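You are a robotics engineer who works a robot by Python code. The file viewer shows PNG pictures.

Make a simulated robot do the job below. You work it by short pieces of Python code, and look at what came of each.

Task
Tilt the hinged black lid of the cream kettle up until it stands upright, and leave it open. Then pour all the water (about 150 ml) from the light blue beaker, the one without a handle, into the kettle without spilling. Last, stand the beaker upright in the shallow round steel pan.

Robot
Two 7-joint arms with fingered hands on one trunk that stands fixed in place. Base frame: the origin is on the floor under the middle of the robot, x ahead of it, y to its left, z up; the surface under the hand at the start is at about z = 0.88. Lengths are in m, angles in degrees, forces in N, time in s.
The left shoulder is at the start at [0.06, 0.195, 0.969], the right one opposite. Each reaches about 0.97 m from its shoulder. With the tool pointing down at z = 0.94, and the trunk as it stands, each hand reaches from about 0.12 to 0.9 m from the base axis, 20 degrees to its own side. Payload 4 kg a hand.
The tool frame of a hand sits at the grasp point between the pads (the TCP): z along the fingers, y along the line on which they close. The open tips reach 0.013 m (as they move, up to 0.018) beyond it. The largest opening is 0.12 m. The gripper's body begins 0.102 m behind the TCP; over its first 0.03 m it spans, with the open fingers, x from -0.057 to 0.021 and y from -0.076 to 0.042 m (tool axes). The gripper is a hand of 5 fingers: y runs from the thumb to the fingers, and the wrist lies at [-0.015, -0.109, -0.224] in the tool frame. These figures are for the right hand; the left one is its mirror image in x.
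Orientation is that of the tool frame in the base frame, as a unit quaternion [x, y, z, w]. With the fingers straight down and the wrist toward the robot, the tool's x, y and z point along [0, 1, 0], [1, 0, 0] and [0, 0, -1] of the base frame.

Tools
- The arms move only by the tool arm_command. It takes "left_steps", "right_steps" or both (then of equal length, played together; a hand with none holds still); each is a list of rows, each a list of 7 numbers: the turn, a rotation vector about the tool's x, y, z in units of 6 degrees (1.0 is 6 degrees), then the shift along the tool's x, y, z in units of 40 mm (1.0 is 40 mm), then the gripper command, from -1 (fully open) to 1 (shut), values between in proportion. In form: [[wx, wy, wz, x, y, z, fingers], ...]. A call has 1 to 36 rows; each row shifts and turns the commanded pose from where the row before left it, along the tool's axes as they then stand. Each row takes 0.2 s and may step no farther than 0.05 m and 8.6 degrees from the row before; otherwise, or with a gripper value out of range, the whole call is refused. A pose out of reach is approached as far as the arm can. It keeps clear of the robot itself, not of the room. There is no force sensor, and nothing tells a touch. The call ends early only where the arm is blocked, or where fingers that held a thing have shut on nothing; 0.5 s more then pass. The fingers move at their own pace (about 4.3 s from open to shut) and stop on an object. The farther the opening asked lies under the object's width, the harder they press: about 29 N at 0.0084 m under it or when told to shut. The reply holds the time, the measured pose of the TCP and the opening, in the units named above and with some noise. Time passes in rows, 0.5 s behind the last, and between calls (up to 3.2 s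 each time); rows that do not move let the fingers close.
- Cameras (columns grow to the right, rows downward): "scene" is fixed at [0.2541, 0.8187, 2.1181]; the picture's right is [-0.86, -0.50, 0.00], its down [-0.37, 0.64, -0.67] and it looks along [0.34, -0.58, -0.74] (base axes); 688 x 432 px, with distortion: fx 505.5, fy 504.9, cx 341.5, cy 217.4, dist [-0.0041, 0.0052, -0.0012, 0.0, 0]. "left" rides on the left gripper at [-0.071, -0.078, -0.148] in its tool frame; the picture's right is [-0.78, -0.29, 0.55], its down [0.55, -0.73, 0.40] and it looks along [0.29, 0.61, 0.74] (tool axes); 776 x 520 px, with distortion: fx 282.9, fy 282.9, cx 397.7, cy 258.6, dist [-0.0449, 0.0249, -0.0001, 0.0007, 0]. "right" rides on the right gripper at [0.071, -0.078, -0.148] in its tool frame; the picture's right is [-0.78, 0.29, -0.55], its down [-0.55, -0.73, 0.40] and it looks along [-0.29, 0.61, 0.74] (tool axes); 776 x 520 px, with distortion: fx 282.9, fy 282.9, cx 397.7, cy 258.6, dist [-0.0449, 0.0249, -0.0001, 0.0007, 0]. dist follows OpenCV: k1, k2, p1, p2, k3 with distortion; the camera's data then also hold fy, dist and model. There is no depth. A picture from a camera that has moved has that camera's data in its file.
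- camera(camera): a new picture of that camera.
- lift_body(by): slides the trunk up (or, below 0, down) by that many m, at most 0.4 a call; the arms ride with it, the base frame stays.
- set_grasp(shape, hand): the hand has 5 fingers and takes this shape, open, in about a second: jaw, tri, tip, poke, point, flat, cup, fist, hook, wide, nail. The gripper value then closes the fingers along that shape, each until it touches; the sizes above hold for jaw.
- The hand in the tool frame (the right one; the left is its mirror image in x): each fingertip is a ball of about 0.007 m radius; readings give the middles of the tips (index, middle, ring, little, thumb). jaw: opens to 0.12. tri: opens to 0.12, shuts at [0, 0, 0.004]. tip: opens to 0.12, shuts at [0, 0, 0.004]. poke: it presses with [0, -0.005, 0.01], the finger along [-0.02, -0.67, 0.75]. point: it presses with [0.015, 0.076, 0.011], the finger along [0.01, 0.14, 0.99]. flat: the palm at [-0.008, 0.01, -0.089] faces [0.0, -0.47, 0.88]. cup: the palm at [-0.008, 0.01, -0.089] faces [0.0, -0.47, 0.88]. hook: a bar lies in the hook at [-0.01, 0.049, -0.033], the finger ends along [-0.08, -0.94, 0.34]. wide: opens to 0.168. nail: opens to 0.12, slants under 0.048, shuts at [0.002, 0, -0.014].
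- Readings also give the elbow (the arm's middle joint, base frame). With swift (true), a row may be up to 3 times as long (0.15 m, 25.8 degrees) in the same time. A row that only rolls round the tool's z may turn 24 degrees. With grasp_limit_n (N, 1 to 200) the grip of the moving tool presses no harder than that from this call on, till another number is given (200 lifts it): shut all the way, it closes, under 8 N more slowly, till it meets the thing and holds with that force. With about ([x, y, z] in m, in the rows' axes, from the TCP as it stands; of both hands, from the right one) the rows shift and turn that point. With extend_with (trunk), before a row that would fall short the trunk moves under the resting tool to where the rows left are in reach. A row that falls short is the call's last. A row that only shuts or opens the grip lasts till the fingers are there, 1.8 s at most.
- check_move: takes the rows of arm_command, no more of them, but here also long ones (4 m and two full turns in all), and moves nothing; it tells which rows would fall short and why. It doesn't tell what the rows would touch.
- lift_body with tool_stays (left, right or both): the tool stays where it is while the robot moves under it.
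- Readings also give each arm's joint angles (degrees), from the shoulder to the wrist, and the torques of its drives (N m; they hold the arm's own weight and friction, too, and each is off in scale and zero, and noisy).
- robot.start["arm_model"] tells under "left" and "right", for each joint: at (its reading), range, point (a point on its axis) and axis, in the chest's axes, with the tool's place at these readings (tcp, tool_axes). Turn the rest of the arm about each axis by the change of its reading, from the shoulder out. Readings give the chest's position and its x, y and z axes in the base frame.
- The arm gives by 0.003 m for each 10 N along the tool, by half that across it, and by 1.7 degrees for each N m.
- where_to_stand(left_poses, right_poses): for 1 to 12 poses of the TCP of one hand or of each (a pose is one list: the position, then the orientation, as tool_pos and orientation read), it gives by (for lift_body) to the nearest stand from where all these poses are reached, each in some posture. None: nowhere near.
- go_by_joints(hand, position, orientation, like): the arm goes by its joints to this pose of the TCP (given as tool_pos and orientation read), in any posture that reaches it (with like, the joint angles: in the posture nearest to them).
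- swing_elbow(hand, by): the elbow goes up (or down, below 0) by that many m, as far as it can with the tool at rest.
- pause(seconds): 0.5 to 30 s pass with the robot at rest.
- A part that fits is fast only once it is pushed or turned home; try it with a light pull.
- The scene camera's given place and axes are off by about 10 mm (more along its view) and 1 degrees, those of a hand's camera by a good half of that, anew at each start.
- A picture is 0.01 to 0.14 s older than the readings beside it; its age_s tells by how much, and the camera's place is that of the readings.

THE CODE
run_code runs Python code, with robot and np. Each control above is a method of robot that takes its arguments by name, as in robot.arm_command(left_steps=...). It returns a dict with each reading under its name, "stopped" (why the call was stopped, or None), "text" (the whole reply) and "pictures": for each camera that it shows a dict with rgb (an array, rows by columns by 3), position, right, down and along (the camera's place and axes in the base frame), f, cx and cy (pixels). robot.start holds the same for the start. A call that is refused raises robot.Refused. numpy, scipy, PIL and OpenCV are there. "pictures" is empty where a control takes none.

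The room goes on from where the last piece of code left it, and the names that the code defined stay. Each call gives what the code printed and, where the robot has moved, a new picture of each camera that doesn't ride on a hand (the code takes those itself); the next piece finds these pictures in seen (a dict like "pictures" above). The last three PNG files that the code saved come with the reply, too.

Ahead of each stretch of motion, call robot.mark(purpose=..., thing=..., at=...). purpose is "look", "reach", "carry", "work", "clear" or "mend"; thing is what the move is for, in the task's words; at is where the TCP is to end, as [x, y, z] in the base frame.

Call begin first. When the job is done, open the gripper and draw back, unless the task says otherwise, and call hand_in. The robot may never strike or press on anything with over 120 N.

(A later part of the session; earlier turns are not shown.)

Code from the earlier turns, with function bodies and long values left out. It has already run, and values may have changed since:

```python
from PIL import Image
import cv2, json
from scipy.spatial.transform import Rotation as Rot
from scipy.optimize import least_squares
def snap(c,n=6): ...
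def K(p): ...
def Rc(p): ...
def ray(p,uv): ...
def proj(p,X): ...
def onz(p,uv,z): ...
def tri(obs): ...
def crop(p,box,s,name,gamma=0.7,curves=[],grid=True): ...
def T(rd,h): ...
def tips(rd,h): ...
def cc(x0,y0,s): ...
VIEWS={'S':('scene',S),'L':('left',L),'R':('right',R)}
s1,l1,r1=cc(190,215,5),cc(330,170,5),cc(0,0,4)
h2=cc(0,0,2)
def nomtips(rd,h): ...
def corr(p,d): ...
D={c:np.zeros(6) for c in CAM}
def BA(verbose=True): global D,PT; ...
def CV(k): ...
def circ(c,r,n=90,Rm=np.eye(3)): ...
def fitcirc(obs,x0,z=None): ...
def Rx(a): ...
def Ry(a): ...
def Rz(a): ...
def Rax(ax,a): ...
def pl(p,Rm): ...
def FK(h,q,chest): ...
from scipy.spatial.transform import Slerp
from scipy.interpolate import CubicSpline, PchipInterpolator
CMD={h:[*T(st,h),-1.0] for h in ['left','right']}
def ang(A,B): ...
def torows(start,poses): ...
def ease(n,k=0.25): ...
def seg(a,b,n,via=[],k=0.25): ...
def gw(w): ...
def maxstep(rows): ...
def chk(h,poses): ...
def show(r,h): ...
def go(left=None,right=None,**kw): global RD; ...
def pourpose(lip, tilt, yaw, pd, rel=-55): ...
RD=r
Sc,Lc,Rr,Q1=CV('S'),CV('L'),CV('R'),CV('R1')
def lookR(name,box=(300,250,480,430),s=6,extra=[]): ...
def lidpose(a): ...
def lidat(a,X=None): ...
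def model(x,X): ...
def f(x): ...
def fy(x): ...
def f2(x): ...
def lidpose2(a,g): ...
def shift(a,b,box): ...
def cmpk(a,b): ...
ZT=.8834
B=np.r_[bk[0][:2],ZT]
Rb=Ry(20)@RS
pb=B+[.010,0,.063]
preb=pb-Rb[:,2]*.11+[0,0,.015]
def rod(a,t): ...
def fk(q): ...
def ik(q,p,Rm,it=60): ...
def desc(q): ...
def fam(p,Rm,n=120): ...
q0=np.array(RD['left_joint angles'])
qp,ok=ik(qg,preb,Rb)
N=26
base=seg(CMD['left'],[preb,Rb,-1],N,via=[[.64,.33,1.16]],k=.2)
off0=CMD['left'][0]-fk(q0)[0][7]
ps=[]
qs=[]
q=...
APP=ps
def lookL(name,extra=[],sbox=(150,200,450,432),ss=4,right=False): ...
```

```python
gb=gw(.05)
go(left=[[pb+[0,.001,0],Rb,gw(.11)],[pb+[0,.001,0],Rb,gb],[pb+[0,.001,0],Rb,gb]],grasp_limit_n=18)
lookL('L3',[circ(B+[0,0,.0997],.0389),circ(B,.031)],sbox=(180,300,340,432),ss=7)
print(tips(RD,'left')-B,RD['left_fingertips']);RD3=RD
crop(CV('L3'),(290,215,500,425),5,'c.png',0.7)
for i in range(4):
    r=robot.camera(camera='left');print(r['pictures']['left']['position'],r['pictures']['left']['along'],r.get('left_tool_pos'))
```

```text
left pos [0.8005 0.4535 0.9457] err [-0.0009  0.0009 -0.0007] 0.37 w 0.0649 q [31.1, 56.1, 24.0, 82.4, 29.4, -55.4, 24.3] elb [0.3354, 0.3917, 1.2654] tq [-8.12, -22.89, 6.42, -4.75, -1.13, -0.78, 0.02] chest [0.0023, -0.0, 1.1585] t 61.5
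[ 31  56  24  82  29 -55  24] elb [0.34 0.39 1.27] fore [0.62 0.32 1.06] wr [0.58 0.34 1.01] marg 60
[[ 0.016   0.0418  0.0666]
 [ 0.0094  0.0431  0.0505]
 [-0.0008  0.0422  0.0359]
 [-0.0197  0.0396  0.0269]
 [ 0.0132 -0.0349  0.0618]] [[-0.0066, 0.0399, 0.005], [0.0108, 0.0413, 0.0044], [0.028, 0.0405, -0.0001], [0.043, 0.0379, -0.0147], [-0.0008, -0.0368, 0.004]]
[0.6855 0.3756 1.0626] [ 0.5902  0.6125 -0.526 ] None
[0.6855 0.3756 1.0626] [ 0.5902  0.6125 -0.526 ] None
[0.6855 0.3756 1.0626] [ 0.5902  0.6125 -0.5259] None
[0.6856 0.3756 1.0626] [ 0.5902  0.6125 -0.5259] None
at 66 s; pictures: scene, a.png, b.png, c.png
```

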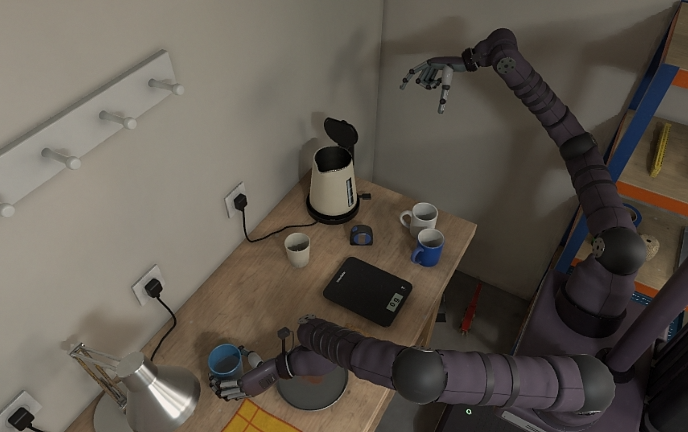

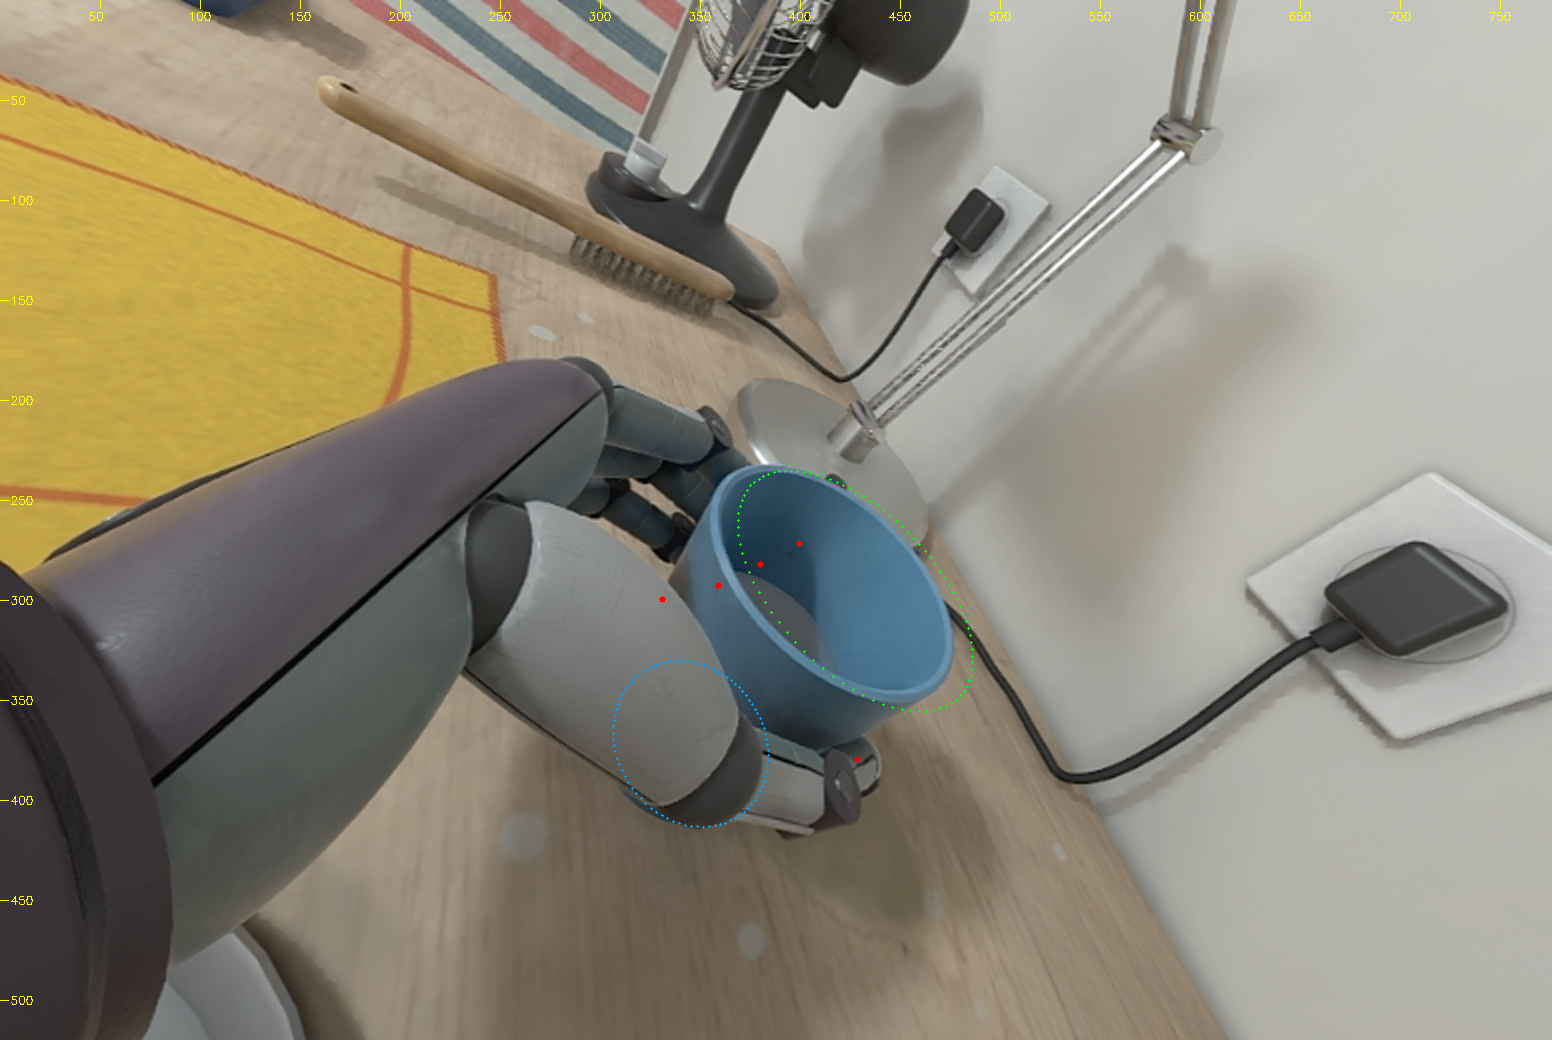

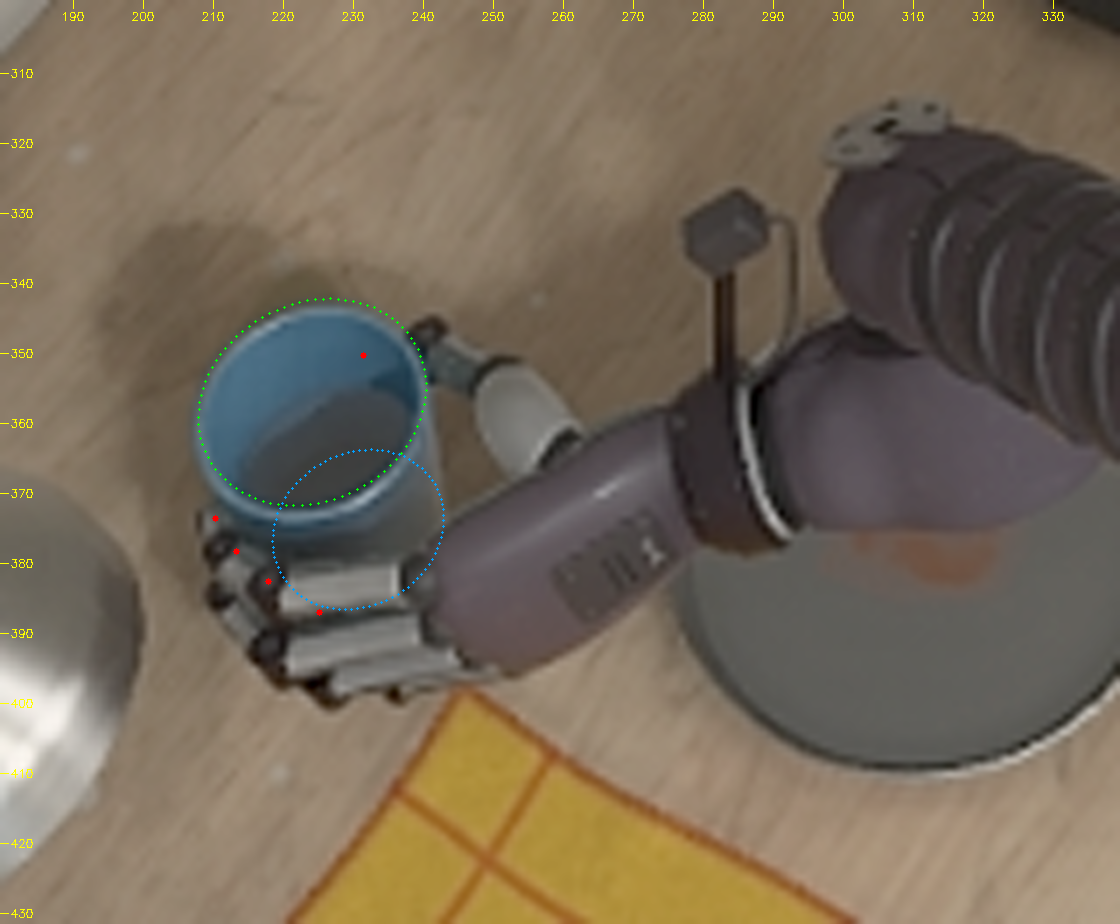

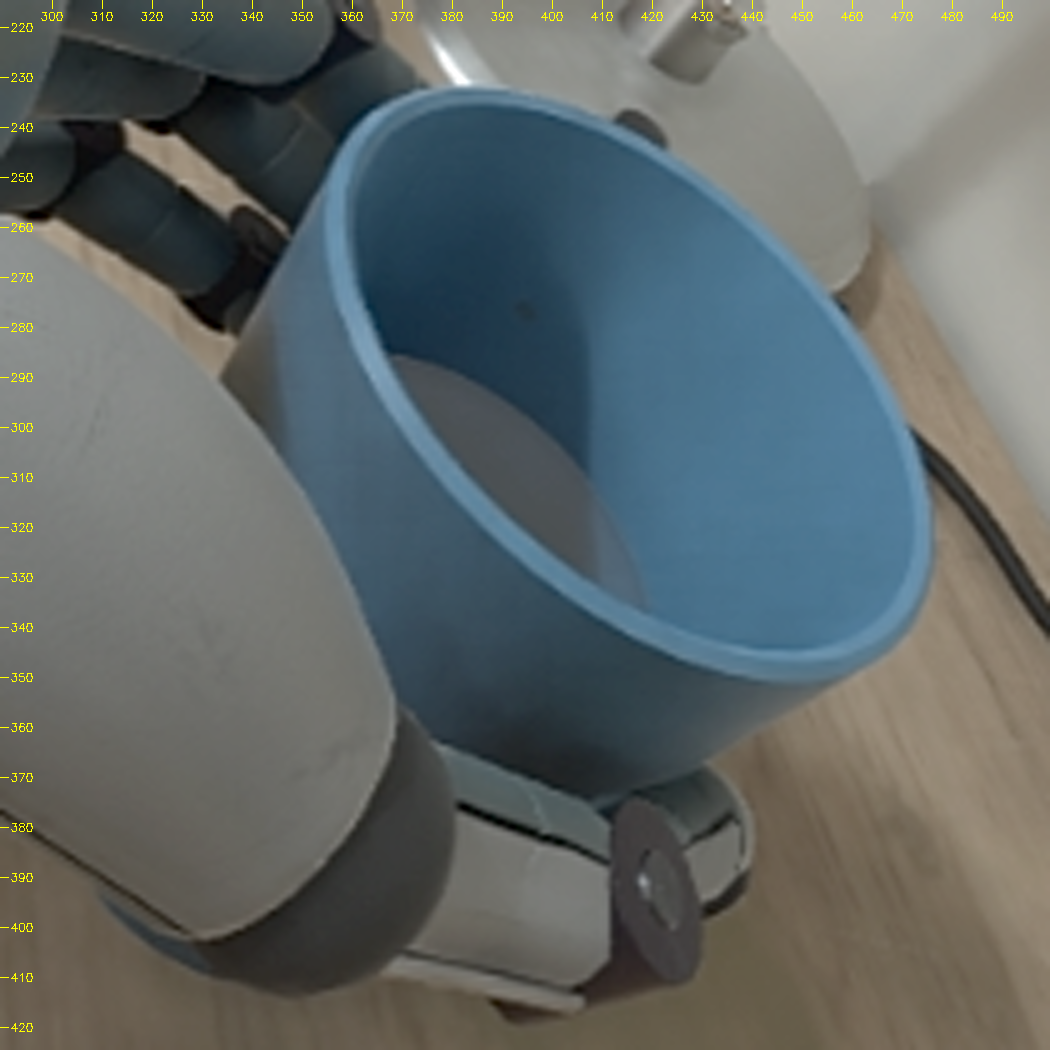

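```python
def sd(p,X,uvs,hull=False):
    q=proj(p,X).astype(np.float32)
    if hull: q=cv2.convexHull(q)
    return [cv2.pointPolygonTest(q,(float(u),float(v)),True) for u,v in uvs]
def lsq(f,x0,sc):
    x0=np.array(x0,float);sc=np.array(sc,float)
    s=least_squares(lambda y:f(x0+(y-100)*sc),np.full(len(x0),100.),diff_step=1e-3);return x0+(s.x-100)*sc,s.fun
rim2=[h2(*a) for a in [(716,515),(730,482),(775,470),(850,496),(920,560),(954,645),(940,692),(890,710),(820,684),(750,610)]]
sil2=[h2(*a) for a in [(680,575),(700,540),(830,757),(880,729),(622,790),(660,814)]]
rim1=[h2(*a) for a in [(881,630),(908,598),(960,622),(1005,685),(1019,730),(990,763),(935,737),(895,682)]]
sil1=[h2(*a) for a in [(790,712),(850,646),(890,808),(950,781)]]
def f(x):
    c=np.array([x[0],x[1],ZT]);top=circ(c+[0,0,x[2]],x[3],600);bot=circ(c+[0,0,.002],x[4],600);r=[]
    for k,a,b,o in (('L2',rim2,sil2,x[5:8]),('L1',rim1,sil1,x[8:11])):
        r+=sd(CV(k),top+o,a)+sd(CV(k),np.r_[top,bot]+o,b,True)
    r+=list(proj(CV('L2'),PT['t1']+x[5:8])[0]-h2(524,830))+list(proj(CV('L2'),PT['t2']+x[5:8])[0]-h2(749,934))+list(proj(CV('L1'),PT['t1']+x[8:11])[0]-h2(738,843))
    r+=list(2*np.array(sd(Sc,top,[s1(*a) for a in [(92,725),(185,640),(255,700),(160,786),(120,667)]])+sd(Rr,top,[r1(*a) for a in [(60,119),(200,150),(325,250),(250,286),(100,243),(2,150)]])))
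    return np.r_[r,x[5:]/.003]
x,e=lsq(f,[B[0],B[1],.099,.039,.031]+[0]*6,[.001]*11);print(x,e.round(1))
BH,BR,BR0=x[2:5];OFFL=x[5:8]
c7=cc(290,215,5)
rim3=[c7(*a) for a in [(324,220),(350,135),(470,87),(640,133),(800,260),(900,410),(934,540),(900,640),(790,684),(640,644),(480,535),(365,380)]]
sil3=[c7(*a) for a in [(222,377),(280,265),(710,762),(800,708),(120,917),(190,967)]]
def fitbk(p,rim,sil,c0,R0_):
    def f(x):
        Q=Rot.from_rotvec([x[3],x[4],0]).as_matrix();Q=R0_@Q
        top=circ(x[:3],BR,600,Q);bot=circ(x[:3]-Q[:,2]*(BH-.002),BR0,600,Q)
        return np.r_[sd(p,top,rim),sd(p,np.r_[top,bot],sil,True)]
    x,e=lsq(f,np.r_[c0,0,0],[.001]*3+[.01]*2);print(e.round(1));return x[:3],R0_@Rot.from_rotvec([x[3],x[4],0]).as_matrix()
c,Q=fitbk(CV('L3'),rim3,sil3,B+[0,0,.1],np.eye(3));print(c,c-OFFL,Q[:,2])
def f(x): return sd(CV('L3'),circ(c-Q[:,2]*x[0],BR-.003-(BR-BR0)*x[0]/BH,600),[c7(*a) for a in [(400,354),(500,392),(590,480),(645,600)]])
print('water below rim',lsq(f,[.04],[.001]))
```

```text
[ 0.7908  0.4518  0.0996  0.0391  0.0311 -0.0029  0.0001 -0.0021 -0.0024 -0.0003 -0.0013] [-1.4 -2.  -0.  -0.3 -1.1  0.1  0.8 -0.6 -1.3  0.6  0.6  0.5 -0.3  0.  -1.7  0.5  0.6 -0.2 -0.4  0.9  0.   0.8 -0.2  0.5  0.6 -0.2  0.7  1.6 -2.4
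 -0.2 -0.6  0.2 -0.  -3.   0.1  0.6  0.   0.4  0.7 -1.3 -1.3 -0.9 -0.4  0.5  2.3 -1.   0.  -0.7 -0.8 -0.1 -0.4]
[ 0.4 -0.   0.1 -0.8 -0.5  0.3  0.3  0.6  0.1  0.2 -0.6 -0.   0.4  0.1 -0.3 -0.  -0.2 -0.3]
[0.7852 0.4541 0.9817] [0.7881 0.4541 0.9838] [-0.0183  0.0134  0.9997]
water below rim (array([0.0441]), array([-0.242 , -0.8546,  0.0249,  1.1146]))
at 66 s; pictures: none, as the robot has not moved
```

```python
from scipy.spatial import cKDTree
p3,R3=T(RD3,'left')
cT=R3.T@(c-p3);QT=R3.T@Q   # rim centre and beaker axes in tool frame
print(cT,QT[:,2])
M=np.array([.8795,-.203,1.0955])
kp=[circ([M[0],M[1],z],.059+(1.0955-z)*.11,120) for z in np.arange(1.0955,.93,-.004)]
for s_ in np.linspace(0,1,20):
    for sg in (-1,1):
        for dzz in (0,.01,.02): kp.append([M+Rz(3)@[sg*.038*(1-s_),.045+(.038-dzz*.6)*s_,-dzz]])
kp=np.vstack(kp);KT=cKDTree(kp)
lp=np.vstack([circ([.8798,-.2,z],r_,80) for r_ in np.arange(.005,.06,.0045) for z in (1.089,1.098)]);lp=lp[lp[:,1]<-.157]
lp=model(np.r_[85,3.5,.001,-.0014,-.0034],lp);LT=cKDTree(lp)
bp=np.vstack([circ(cT-QT[:,2]*h,BR-(BR-BR0)*h/BH,60,QT) for h in np.linspace(0,BH,26)])
HS=[(t,.009) for t in RD3['left_fingertips']]+[([0,-.047,-.022],.012),([0,-.048,-.055],.014),([0,-.045,-.085],.017),([-.071,-.078,-.148],.022),([.015,-.06,-.16],.045),([.015,-.109,-.224],.06),([-.015,.03,-.085],.015),([.045,.03,-.085],.015),([-.01,.06,-.04],.011),([.04,.06,-.05],.011)]
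def tool_from_beaker(cen,Qb): Rm=Qb@QT.T;return cen-Rm@cT,Rm
def pp(t,yaw,pd,back,h):
    d=Rz(pd)@[1,0,0];Qt=Rax(np.cross([0,0,1],d),t);lip=M-d*back+[0,0,h]
    return [*tool_from_beaker(lip-Qt@d*BR,Qt@Rz(yaw)),gb]
def clear(a):
    X=a[0]+bp@a[1].T;Y=a[0]+np.array([h[0] for h in HS])@a[1].T;rr=np.array([h[1] for h in HS])
    return np.array([KT.query(X)[0].min(),(KT.query(Y)[0]-rr).min(),LT.query(X)[0].min(),(LT.query(Y)[0]-rr).min()]).round(3)
hF=PchipInterpolator([0,20,35,50,65,80,95,120],[.125,.098,.075,.056,.042,.032,.026,.024])
bF=PchipInterpolator([0,20,35,50,90,120],[.06,.036,.025,.02,.018,.02])
for yaw,pd in [(-45,-105),(-50,-112),(-55,-118)]:
    print(yaw,pd);q=np.array([-8,70,42,42,66,-30,-41.])
    for t in [0,20,35,50,65,80,95,105,118]:
        a=pp(t,yaw,pd,bF(t),hF(t));q,ok=ik(q,a[0],a[1]);print(t,a[0].round(3),clear(a),round(np.linalg.norm(a[0]+a[1]@[.015,-.109,-.224]-[.06,.195,1.158]),3),ok,desc(q))
```

```text
[-0.0285  0.0005 -0.0268] [-0.9315  0.0095 -0.3635]
-45 -105
0 [ 0.915 -0.118  1.184] [0.025 0.078 0.098 0.089] 0.677 True [ -8  70  42  37  69 -33 -45] elb [0.39 0.16 1.27] fore [ 0.71 -0.01  1.3 ] wr [ 0.69 -0.04  1.25] marg 35
20 [ 0.912 -0.131  1.17 ] [0.011 0.054 0.073 0.08 ] 0.68 True [-14  71  35  36  60 -37 -51] elb [0.39 0.12 1.27] fore [ 0.69 -0.06  1.3 ] wr [ 0.68 -0.08  1.24] marg 34
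35 [ 0.91  -0.137  1.159] [0.013 0.036 0.065 0.08 ] 0.682 True [-18  73  30  36  55 -40 -55] elb [0.38 0.1  1.27] fore [ 0.68 -0.09  1.28] wr [ 0.67 -0.1   1.22] marg 34
50 [ 0.909 -0.14   1.152] [0.017 0.023 0.061 0.076] 0.685 True [-21  75  26  35  50 -42 -61] elb [0.38 0.08 1.26] fore [ 0.67 -0.12  1.27] wr [ 0.67 -0.12  1.2 ] marg 33
65 [ 0.909 -0.143  1.151] [0.022 0.016 0.059 0.064] 0.687 True [-24  76  21  34  45 -44 -68] elb [0.37 0.06 1.26] fore [ 0.66 -0.14  1.25] wr [ 0.66 -0.13  1.19] marg 32
80 [ 0.907 -0.149  1.152] [0.027 0.015 0.055 0.06 ] 0.69 True [-27  78  17  33  41 -45 -75] elb [0.37 0.05 1.25] fore [ 0.65 -0.17  1.24] wr [ 0.66 -0.15  1.18] marg 31
95 [ 0.905 -0.157  1.156] [0.032 0.018 0.045 0.041] 0.693 True [-29  81  13  31  37 -45 -83] elb [0.36 0.03 1.24] fore [ 0.65 -0.18  1.22] wr [ 0.66 -0.16  1.16] marg 29
105 [ 0.903 -0.162  1.16 ] [0.037 0.022 0.035 0.025] 0.695 True [-31  82  10  31  34 -45 -88] elb [0.36 0.02 1.23] fore [ 0.64 -0.19  1.21] wr [ 0.65 -0.17  1.15] marg 29
118 [ 0.901 -0.171  1.164] [0.041 0.027 0.022 0.007] 0.696 True [-32  84   7  30  31 -45 -95] elb [0.36 0.01 1.23] fore [ 0.64 -0.21  1.2 ] wr [ 0.65 -0.17  1.14] marg 28
-50 -112
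0 [ 0.926 -0.122  1.184] [0.026 0.079 0.093 0.086] 0.688 True [ -7  74  47  30  78 -27 -62] elb [0.4  0.15 1.25] fore [0.73 0.02 1.29] wr [ 0.7  -0.03  1.25] marg 28
20 [ 0.921 -0.135  1.17 ] [0.014 0.054 0.07  0.078] 0.685 True [-13  73  36  33  65 -30 -57] elb [0.39 0.13 1.26] fore [ 0.71 -0.04  1.29] wr [ 0.69 -0.06  1.23] marg 31
35 [ 0.918 -0.141  1.159] [0.017 0.036 0.061 0.078] 0.684 True [-17  73  29  34  55 -32 -56] elb [0.39 0.11 1.27] fore [ 0.69 -0.08  1.28] wr [ 0.68 -0.08  1.22] marg 32
50 [ 0.917 -0.144  1.153] [0.02  0.023 0.057 0.081] 0.684 True [-20  74  23  36  47 -35 -57] elb [0.38 0.09 1.27] fore [ 0.68 -0.11  1.26] wr [ 0.68 -0.1   1.2 ] marg 34
65 [ 0.916 -0.147  1.151] [0.024 0.016 0.055 0.07 ] 0.684 True [-23  75  18  37  40 -38 -60] elb [0.38 0.07 1.26] fore [ 0.67 -0.13  1.24] wr [ 0.67 -0.11  1.18] marg 35
80 [ 0.914 -0.153  1.153] [0.028 0.015 0.05  0.067] 0.685 True [-26  76  13  37  34 -40 -64] elb [0.37 0.06 1.26] fore [ 0.66 -0.15  1.23] wr [ 0.67 -0.12  1.17] marg 35
95 [ 0.911 -0.16   1.157] [0.032 0.017 0.04  0.045] 0.686 True [-29  78   8  38  29 -42 -69] elb [0.37 0.04 1.25] fore [ 0.65 -0.17  1.21] wr [ 0.66 -0.13  1.15] marg 36
105 [ 0.908 -0.166  1.161] [0.037 0.021 0.032 0.03 ] 0.686 True [-30  79   5  38  25 -43 -73] elb [0.36 0.04 1.25] fore [ 0.64 -0.18  1.19] wr [ 0.66 -0.14  1.15] marg 36
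118 [ 0.905 -0.174  1.165] [0.041 0.026 0.021 0.014] 0.687 True [-32  80   0  39  21 -43 -78] elb [0.36 0.03 1.24] fore [ 0.64 -0.19  1.18] wr [ 0.66 -0.14  1.14] marg 37
-55 -118
0 [ 0.934 -0.128  1.184] [0.026 0.079 0.089 0.083] 0.7 True [ -6  80  56  20  91 -23 -87] elb [0.41 0.14 1.22] fore [0.74 0.04 1.27] wr [ 0.72 -0.02  1.25] marg 18
20 [ 0.928 -0.14   1.17 ] [0.017 0.054 0.066 0.075] 0.693 True [-11  76  39  27  73 -23 -71] elb [0.4  0.13 1.25] fore [ 0.72 -0.01  1.28] wr [ 0.7  -0.05  1.23] marg 25
35 [ 0.925 -0.145  1.159] [0.02  0.036 0.058 0.075] 0.688 True [-16  74  29  31  58 -24 -60] elb [0.39 0.11 1.26] fore [ 0.7  -0.05  1.28] wr [ 0.69 -0.07  1.21] marg 29
50 [ 0.923 -0.149  1.153] [0.022 0.023 0.054 0.079] 0.686 True [-20  74  21  35  45 -28 -54] elb [0.38 0.1  1.26] fore [ 0.69 -0.09  1.26] wr [ 0.69 -0.08  1.19] marg 33
65 [ 0.922 -0.151  1.151] [0.025 0.016 0.051 0.076] 0.684 True [-23  75  15  38  35 -32 -52] elb [0.38 0.08 1.26] fore [ 0.67 -0.12  1.24] wr [ 0.68 -0.09  1.18] marg 36
80 [ 0.919 -0.157  1.153] [0.028 0.015 0.045 0.067] 0.683 True [-25  76  10  40  27 -36 -54] elb [0.37 0.07 1.26] fore [ 0.66 -0.14  1.22] wr [ 0.68 -0.1   1.16] marg 38
95 [ 0.915 -0.164  1.157] [0.032 0.017 0.036 0.048] 0.683 True [-28  77   5  41  20 -39 -58] elb [0.37 0.05 1.26] fore [ 0.65 -0.15  1.19] wr [ 0.67 -0.11  1.15] marg 39
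105 [ 0.912 -0.169  1.161] [0.037 0.02  0.028 0.034] 0.683 True [-30  78   2  42  16 -41 -61] elb [0.37 0.04 1.25] fore [ 0.65 -0.16  1.18] wr [ 0.67 -0.11  1.14] marg 40
118 [ 0.908 -0.177  1.165] [0.041 0.026 0.019 0.016] 0.683 True [-31  79  -2  43  11 -43 -65] elb [0.36 0.03 1.25] fore [ 0.64 -0.17  1.16] wr [ 0.67 -0.12  1.13] marg 39
at 66 s; pictures: none, as the robot has not moved
```

```python
YAW,PD=-48,-112
hF=PchipInterpolator([0,20,35,50,65,80,95,115],[.132,.105,.080,.060,.046,.036,.030,.027])
bF=PchipInterpolator([0,20,35,50,85,115],[.065,.038,.026,.021,.019,.028])
PO=lambda t:pp(t,YAW,PD,float(bF(t)),float(hF(t)))
a0=CMD['left'];a1=PO(0);N=32
car=seg(a0,a1,N,via=[a0[0]+[0,0,.13],a1[0]+[-.04,.25,.01]],k=.3)
sl=Slerp([0,1],Rot.from_matrix([a0[1],a1[1]]))
for a,s in zip(car,ease(N,.3)): s=min(s,1);a[1]=sl(s*s*(3-2*s)).as_matrix()
q=np.array(RD['left_joint angles'])
for i,a in enumerate(car):
    q,ok=ik(q,a[0],a[1])
    if i%3==1: print(a[0].round(3),clear(a),round(np.degrees(np.arccos(min(1,(a[1]@QT)[2,2]))),1),ok,desc(q))
print(maxstep(torows(a0,car)))
test=car[1::2]+[PO(t) for t in np.linspace(8,113,14)]
txt=robot.check_move(left_steps=torows(a0,test))['text'];print(txt)
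if txt.startswith('every row') and maxstep(torows(a0,car))[0]<.05:
    robot.mark(purpose='carry',thing='light blue beaker',at=a1[0].tolist())
    go(left=car)
    def bkc():
        p,Rm=T(RD,'left');return [circ(p+Rm@cT,BR,90,Rm@QT),circ(p+Rm@(cT-QT[:,2]*BH),BR0,90,Rm@QT),circ(M,.054)]
    lookL('L4',bkc(),sbox=(270,90,430,240),ss=7,right=(190,170,400,380))
```

```text
[0.801 0.453 0.95 ] [0.549 0.489 0.681 0.594] 1.4 True [ 31  56  24  82  30 -55  24] elb [0.34 0.39 1.27] fore [0.62 0.32 1.06] wr [0.59 0.34 1.01] marg 60
[0.802 0.449 0.969] [0.545 0.489 0.675 0.59 ] 1.4 True [ 31  54  24  83  31 -54  23] elb [0.33 0.39 1.28] fore [0.62 0.32 1.08] wr [0.59 0.34 1.03] marg 61
[0.807 0.433 1.004] [0.524 0.48  0.654 0.577] 1.3 True [ 30  50  25  85  33 -52  20] elb [0.32 0.39 1.3 ] fore [0.62 0.32 1.12] wr [0.59 0.33 1.07] marg 62
[0.819 0.387 1.05 ] [0.476 0.46  0.605 0.552] 1.2 True [ 27  45  27  86  36 -48  16] elb [0.31 0.38 1.33] fore [0.62 0.29 1.17] wr [0.59 0.31 1.11] marg 61
[0.836 0.318 1.095] [0.408 0.394 0.533 0.514] 0.9 True [ 24  43  29  86  39 -41  10] elb [0.31 0.36 1.35] fore [0.62 0.26 1.22] wr [0.6  0.28 1.16] marg 61
[0.857 0.231 1.133] [0.325 0.311 0.445 0.436] 0.6 True [ 18  43  29  81  45 -34   1] elb [0.32 0.34 1.36] fore [0.64 0.22 1.26] wr [0.62 0.23 1.2 ] marg 66
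[0.88  0.132 1.163] [0.23  0.222 0.346 0.338] 0.4 True [ 10  46  29  72  55 -28 -12] elb [0.34 0.3  1.36] fore [0.66 0.17 1.29] wr [0.64 0.17 1.23] marg 70
[0.901 0.029 1.183] [0.131 0.139 0.244 0.234] 0.1 True [  2  53  28  59  70 -24 -30] elb [0.36 0.25 1.33] fore [0.69 0.11 1.31] wr [0.67 0.1  1.25] marg 57
[ 0.917 -0.053  1.191] [0.062 0.095 0.163 0.153] 0.0 True [ -4  62  31  45  80 -24 -47] elb [0.39 0.2  1.3 ] fore [0.71 0.06 1.31] wr [0.69 0.03 1.26] marg 43
[ 0.926 -0.102  1.192] [0.037 0.087 0.114 0.105] 0.0 True [ -8  69  34  34  85 -26 -56] elb [0.39 0.16 1.27] fore [0.72 0.02 1.3 ] wr [ 0.7  -0.02  1.26] marg 32
[ 0.928 -0.117  1.191] [0.033 0.086 0.098 0.089] 0.0 True [-10  72  35  29  86 -26 -59] elb [0.4  0.15 1.26] fore [0.72 0.01 1.3 ] wr [ 0.7  -0.03  1.26] marg 27
(np.float64(0.0363), np.float64(3.2))
every row is in reach
left fingertips at the last pose, as now bent (base frame): [[0.925, -0.187, 1.197], [0.925, -0.173, 1.206], [0.921, -0.16, 1.217], [0.905, -0.147, 1.225], [0.903, -0.143, 1.136]]
left pos [ 0.9276 -0.1168  1.1918] err [-0.0006  0.0007  0.0006] 0.38 w 0.0641 q [-10.0, 70.6, 33.7, 31.3, 84.9, -26.4, -55.9] elb [0.3959, 0.1513, 1.2673] tq [-10.38, -28.16, 5.54, -6.3, 0.09, 1.41, 0.06] chest [0.0023, -0.0015, 1.1582] t 75.3
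[-10  71  34  31  85 -26 -56] elb [0.39 0.15 1.27] fore [0.72 0.01 1.31] wr [ 0.7  -0.03  1.26] marg 29
at 79 s; pictures: scene, a.png, b.png, c.png
```

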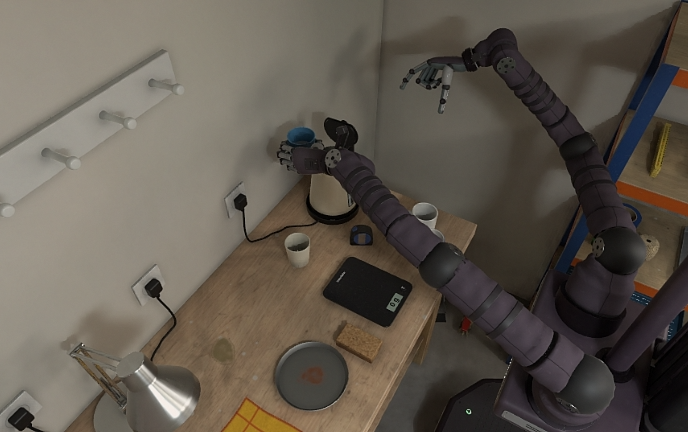

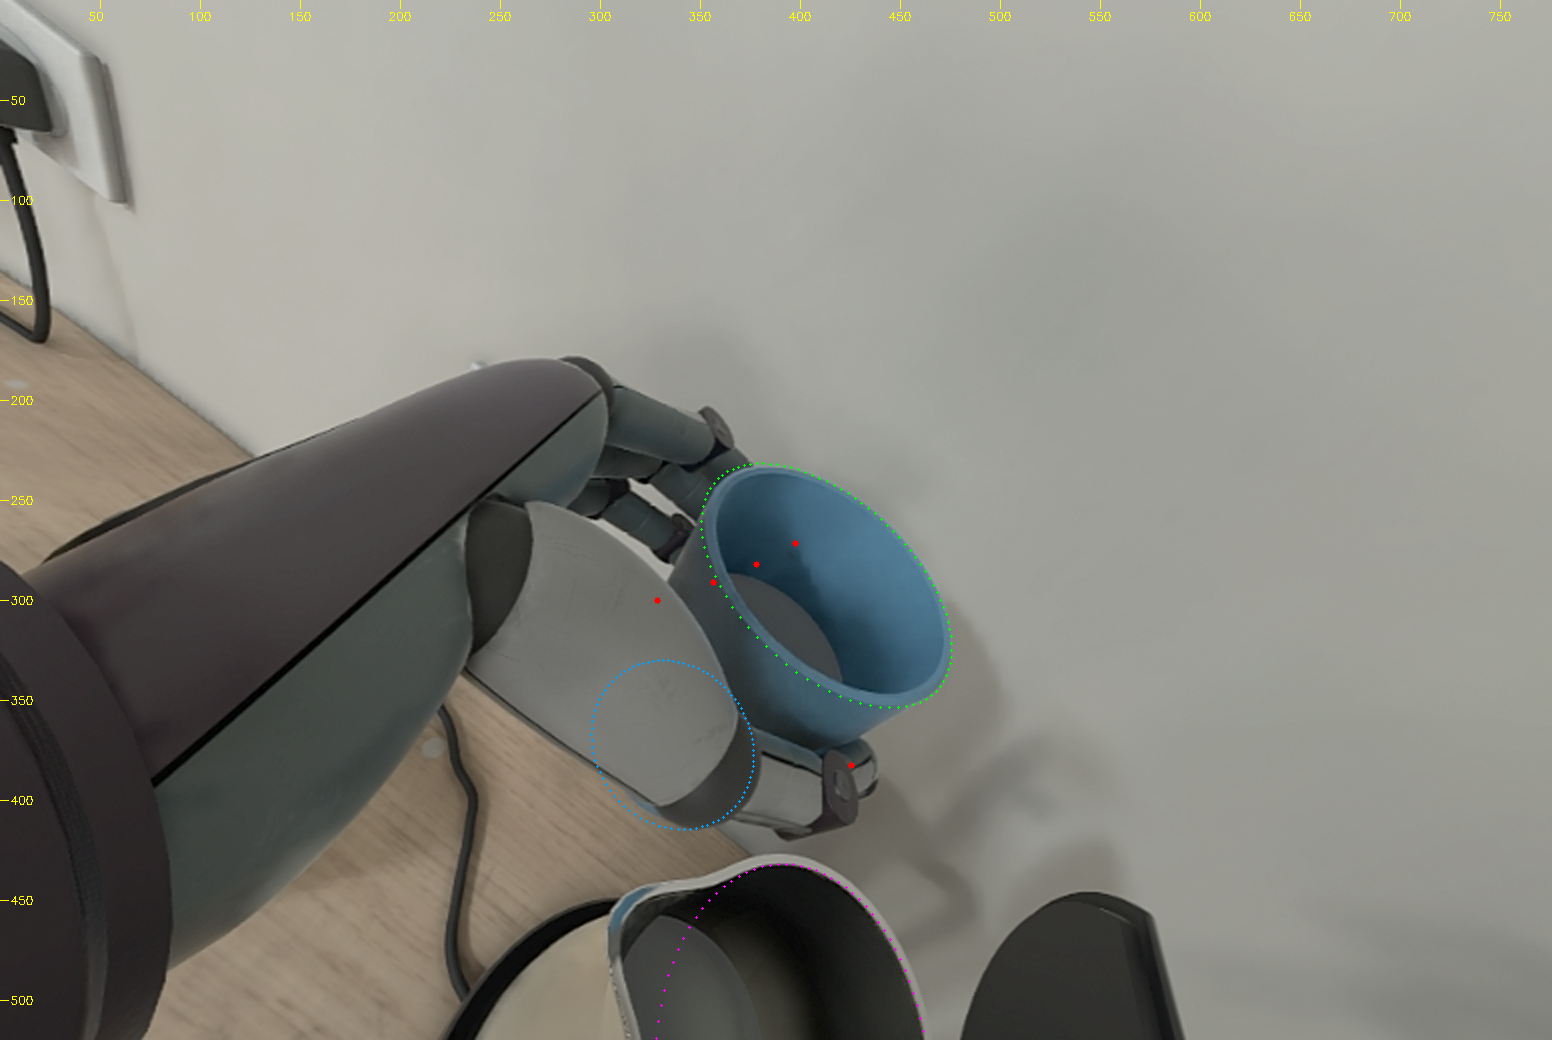

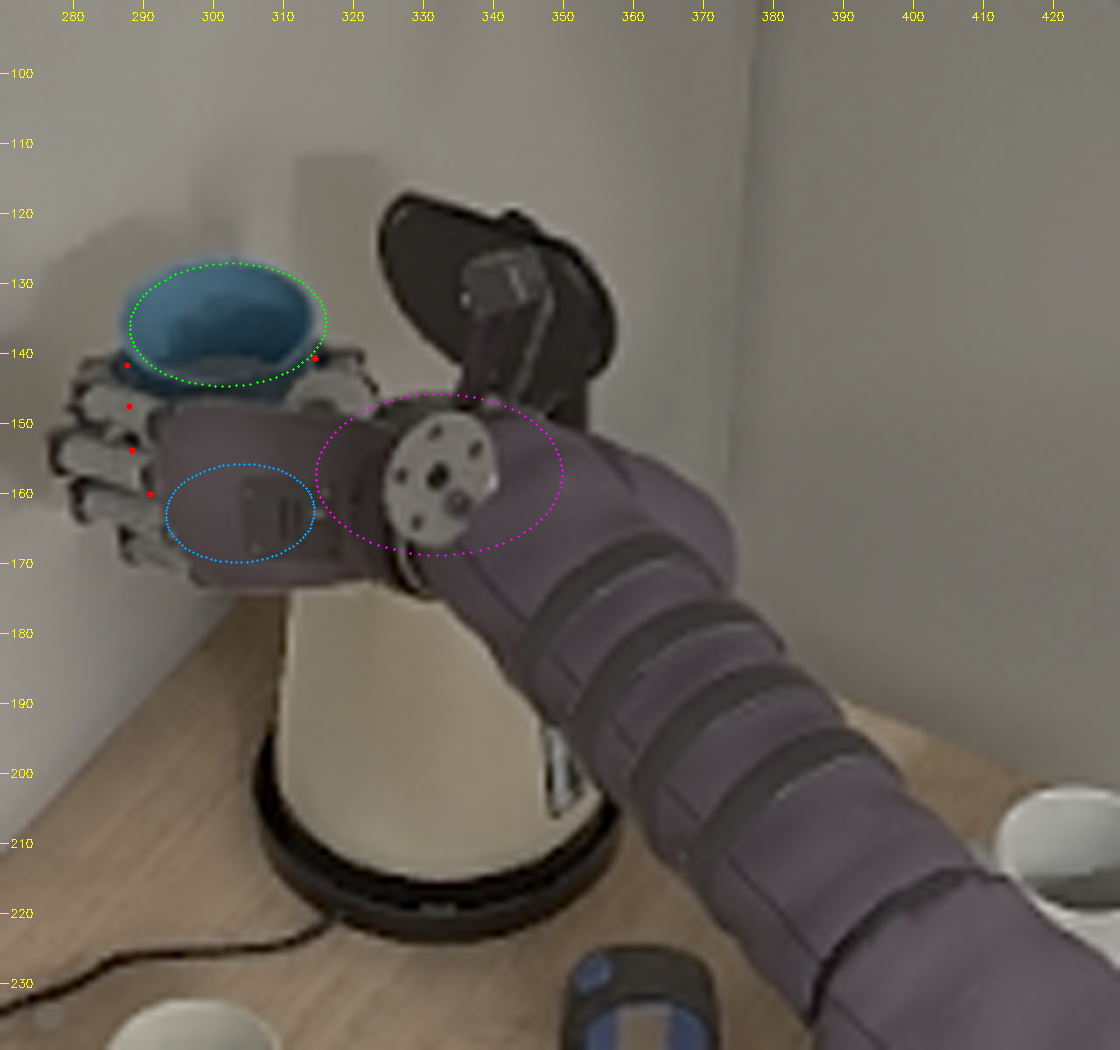

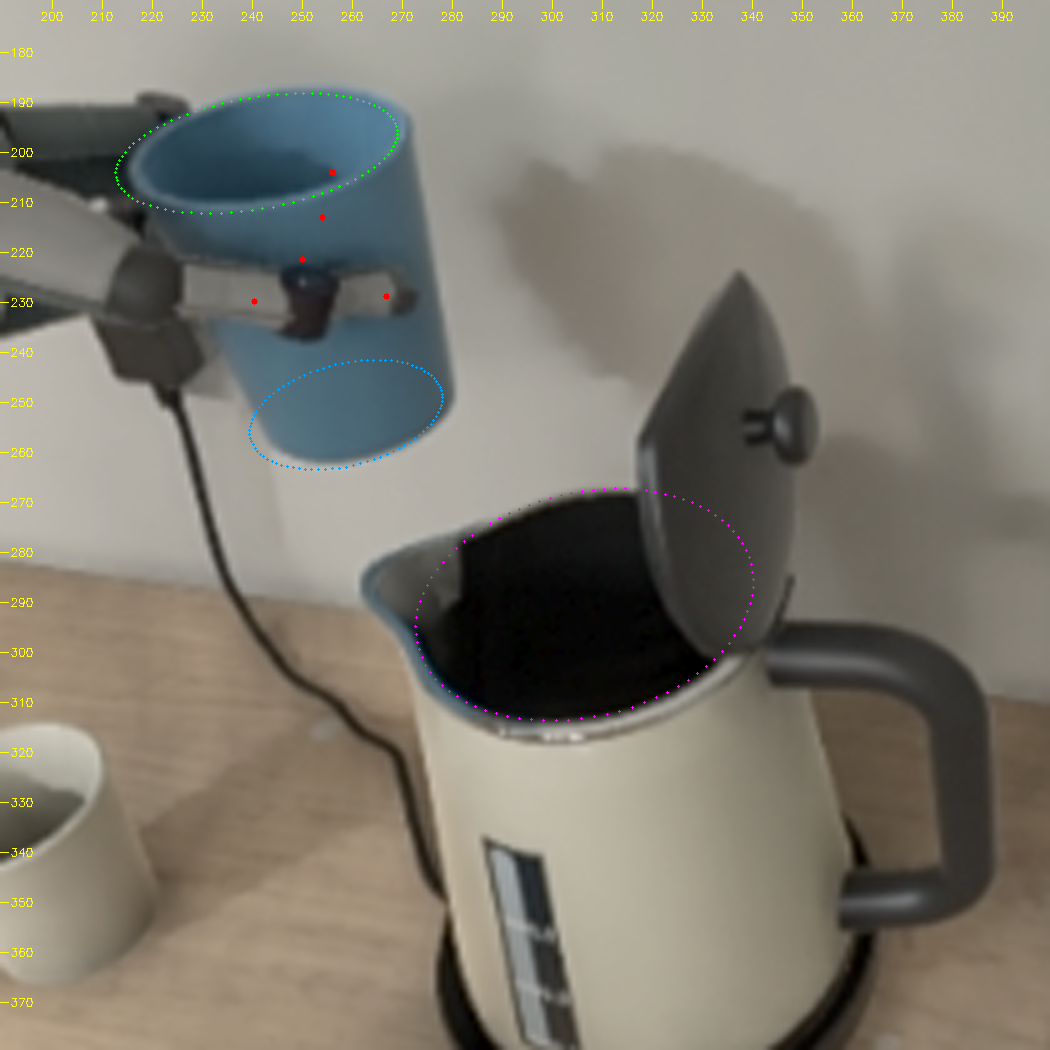

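```python
def PO2(t):
    a=PO(t);a[0]=a[0]+np.array([-.003,0,0])*min(1,t/25);return a
ts=[2,7,14,21,28,35,40.5,44.5]+list(np.linspace(47,87,22))+[90,94,99,104,109,112]
ps=[PO2(t) for t in ts];print(len(ps),maxstep(torows(CMD['left'],ps)),np.min([clear(PO(t)) for t in ts],0))
txt=robot.check_move(left_steps=torows(CMD['left'],ps))['text'];print(txt)
if txt.startswith('every row'):
    robot.mark(purpose='work',thing='water from the light blue beaker into the kettle',at=ps[-1][0].tolist())
    go(left=ps)
    lookL('L5',bkc(),sbox=(270,90,430,240),ss=7,right=(190,170,400,380))
```

```text
36 (np.float64(0.0078), np.float64(7.0)) [0.02  0.018 0.032 0.029]
every row is in reach
left fingertips at the last pose, as now bent (base frame): [[0.923, -0.186, 1.197], [0.923, -0.172, 1.206], [0.918, -0.158, 1.216], [0.903, -0.146, 1.224], [0.9, -0.143, 1.135]]
left pos [ 0.9075 -0.1623  1.1673] err [0.0009 0.001  0.0009] 0.12 w 0.063 q [-35.1, 78.7, -10.1, 41.8, 26.6, -44.5, -65.6] elb [0.3536, 0.0224, 1.2557] tq [-9.97, -26.79, -0.32, -9.4, -1.51, -1.1, 0.02] chest [0.0032, -0.0019, 1.1573] t 88.6
[-35  79 -10  42  27 -44 -66] elb [0.35 0.02 1.26] fore [ 0.64 -0.18  1.18] wr [ 0.66 -0.12  1.14] marg 39
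at 92 s; pictures: scene, a.png, b.png, c.png
```

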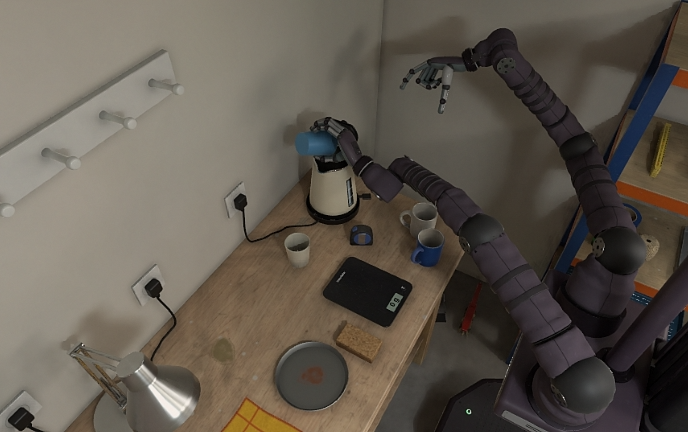

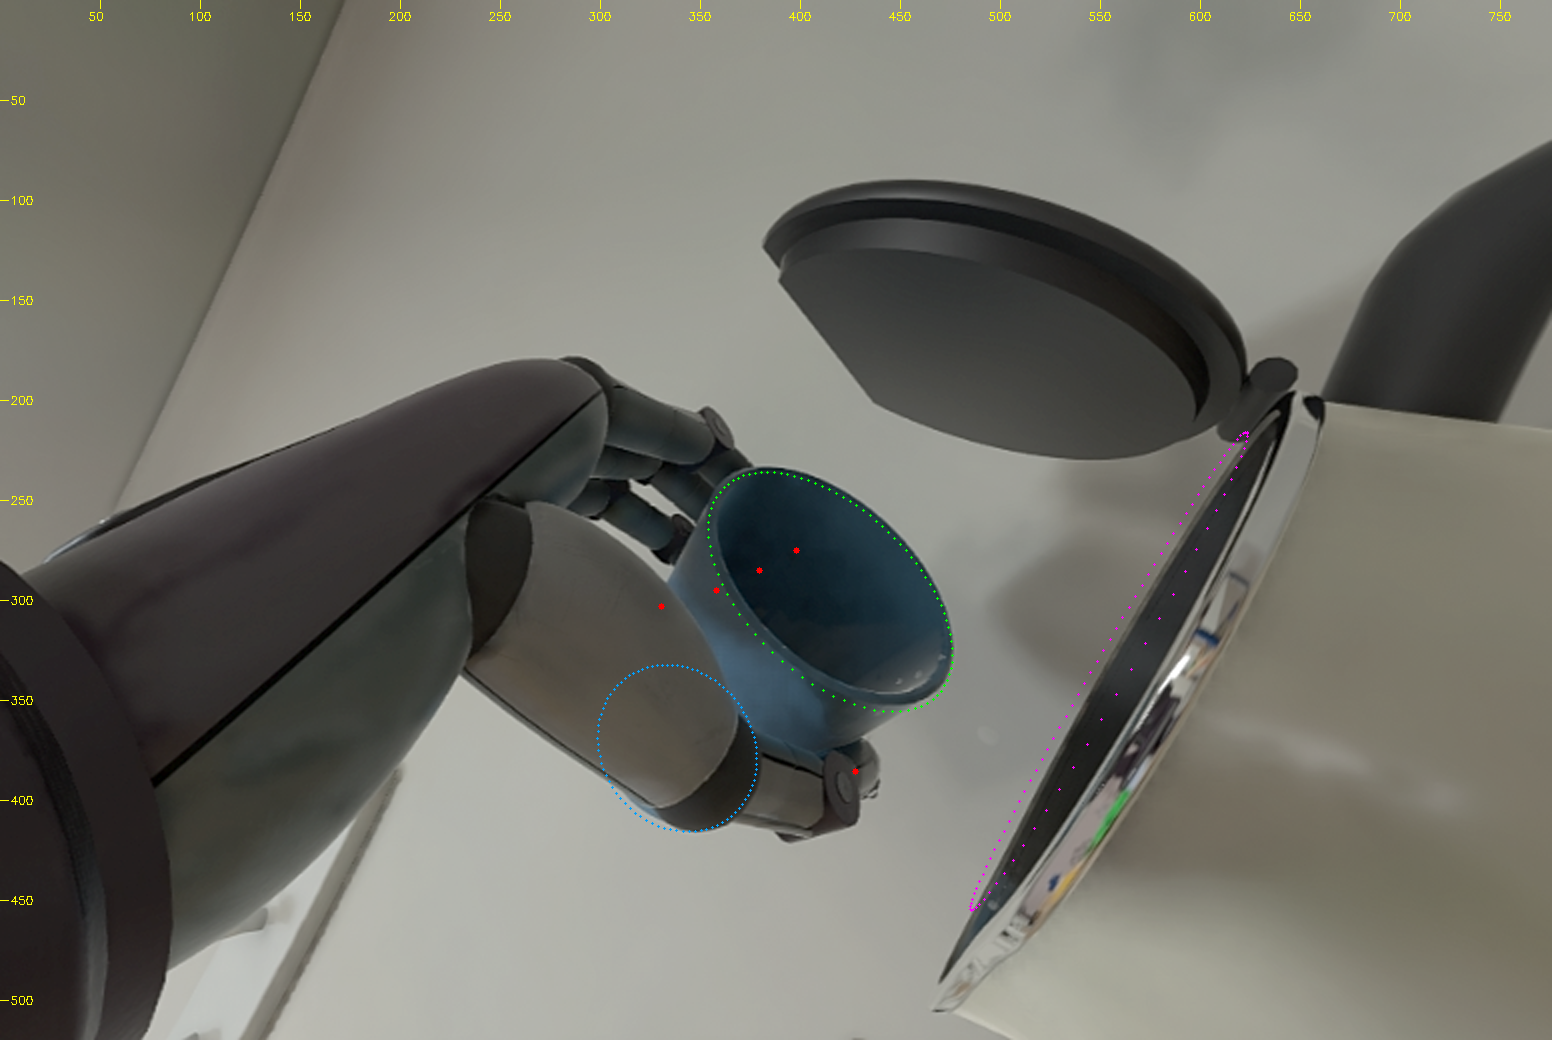

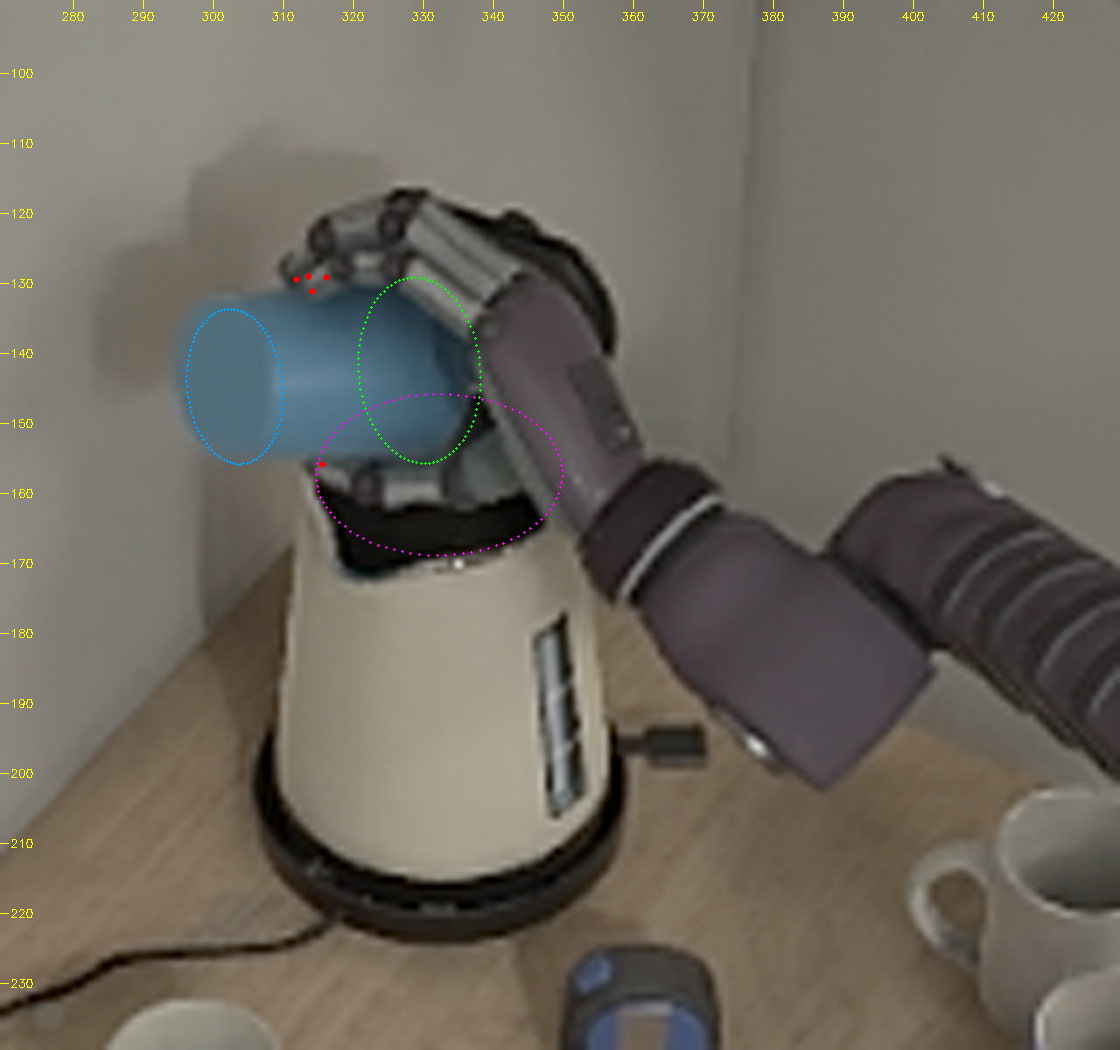

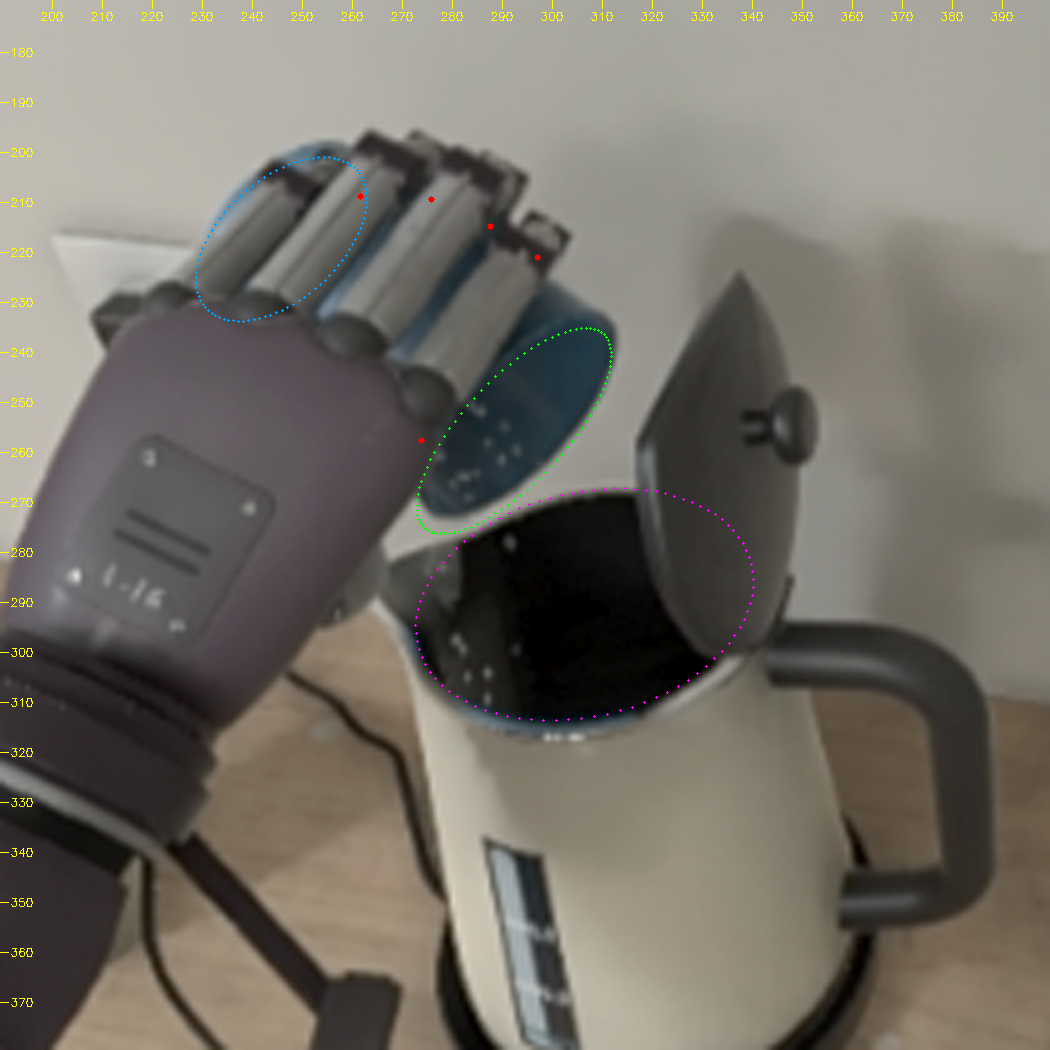

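```python
S6=corr(snap('scene',12),D['scene']);L6=corr(snap('left',4),D['left']);R6_=corr(snap('right',8),D['right'])
Image.fromarray(np.hstack([crop(CV('SL4'),(275,170,345,240),10,None,.7),crop(S6,(275,170,345,240),10,None,.7)])).save('a.png')
crop(L6,(340,220,580,520),4,'b.png',.55)
Image.fromarray(np.hstack([crop(CV('RL4'),(230,260,400,420),4,None,.7),crop(R6_,(230,260,400,420),4,None,.7)])).save('c.png')
```

```text
at 98 s; pictures: a.png, b.png, c.png
```

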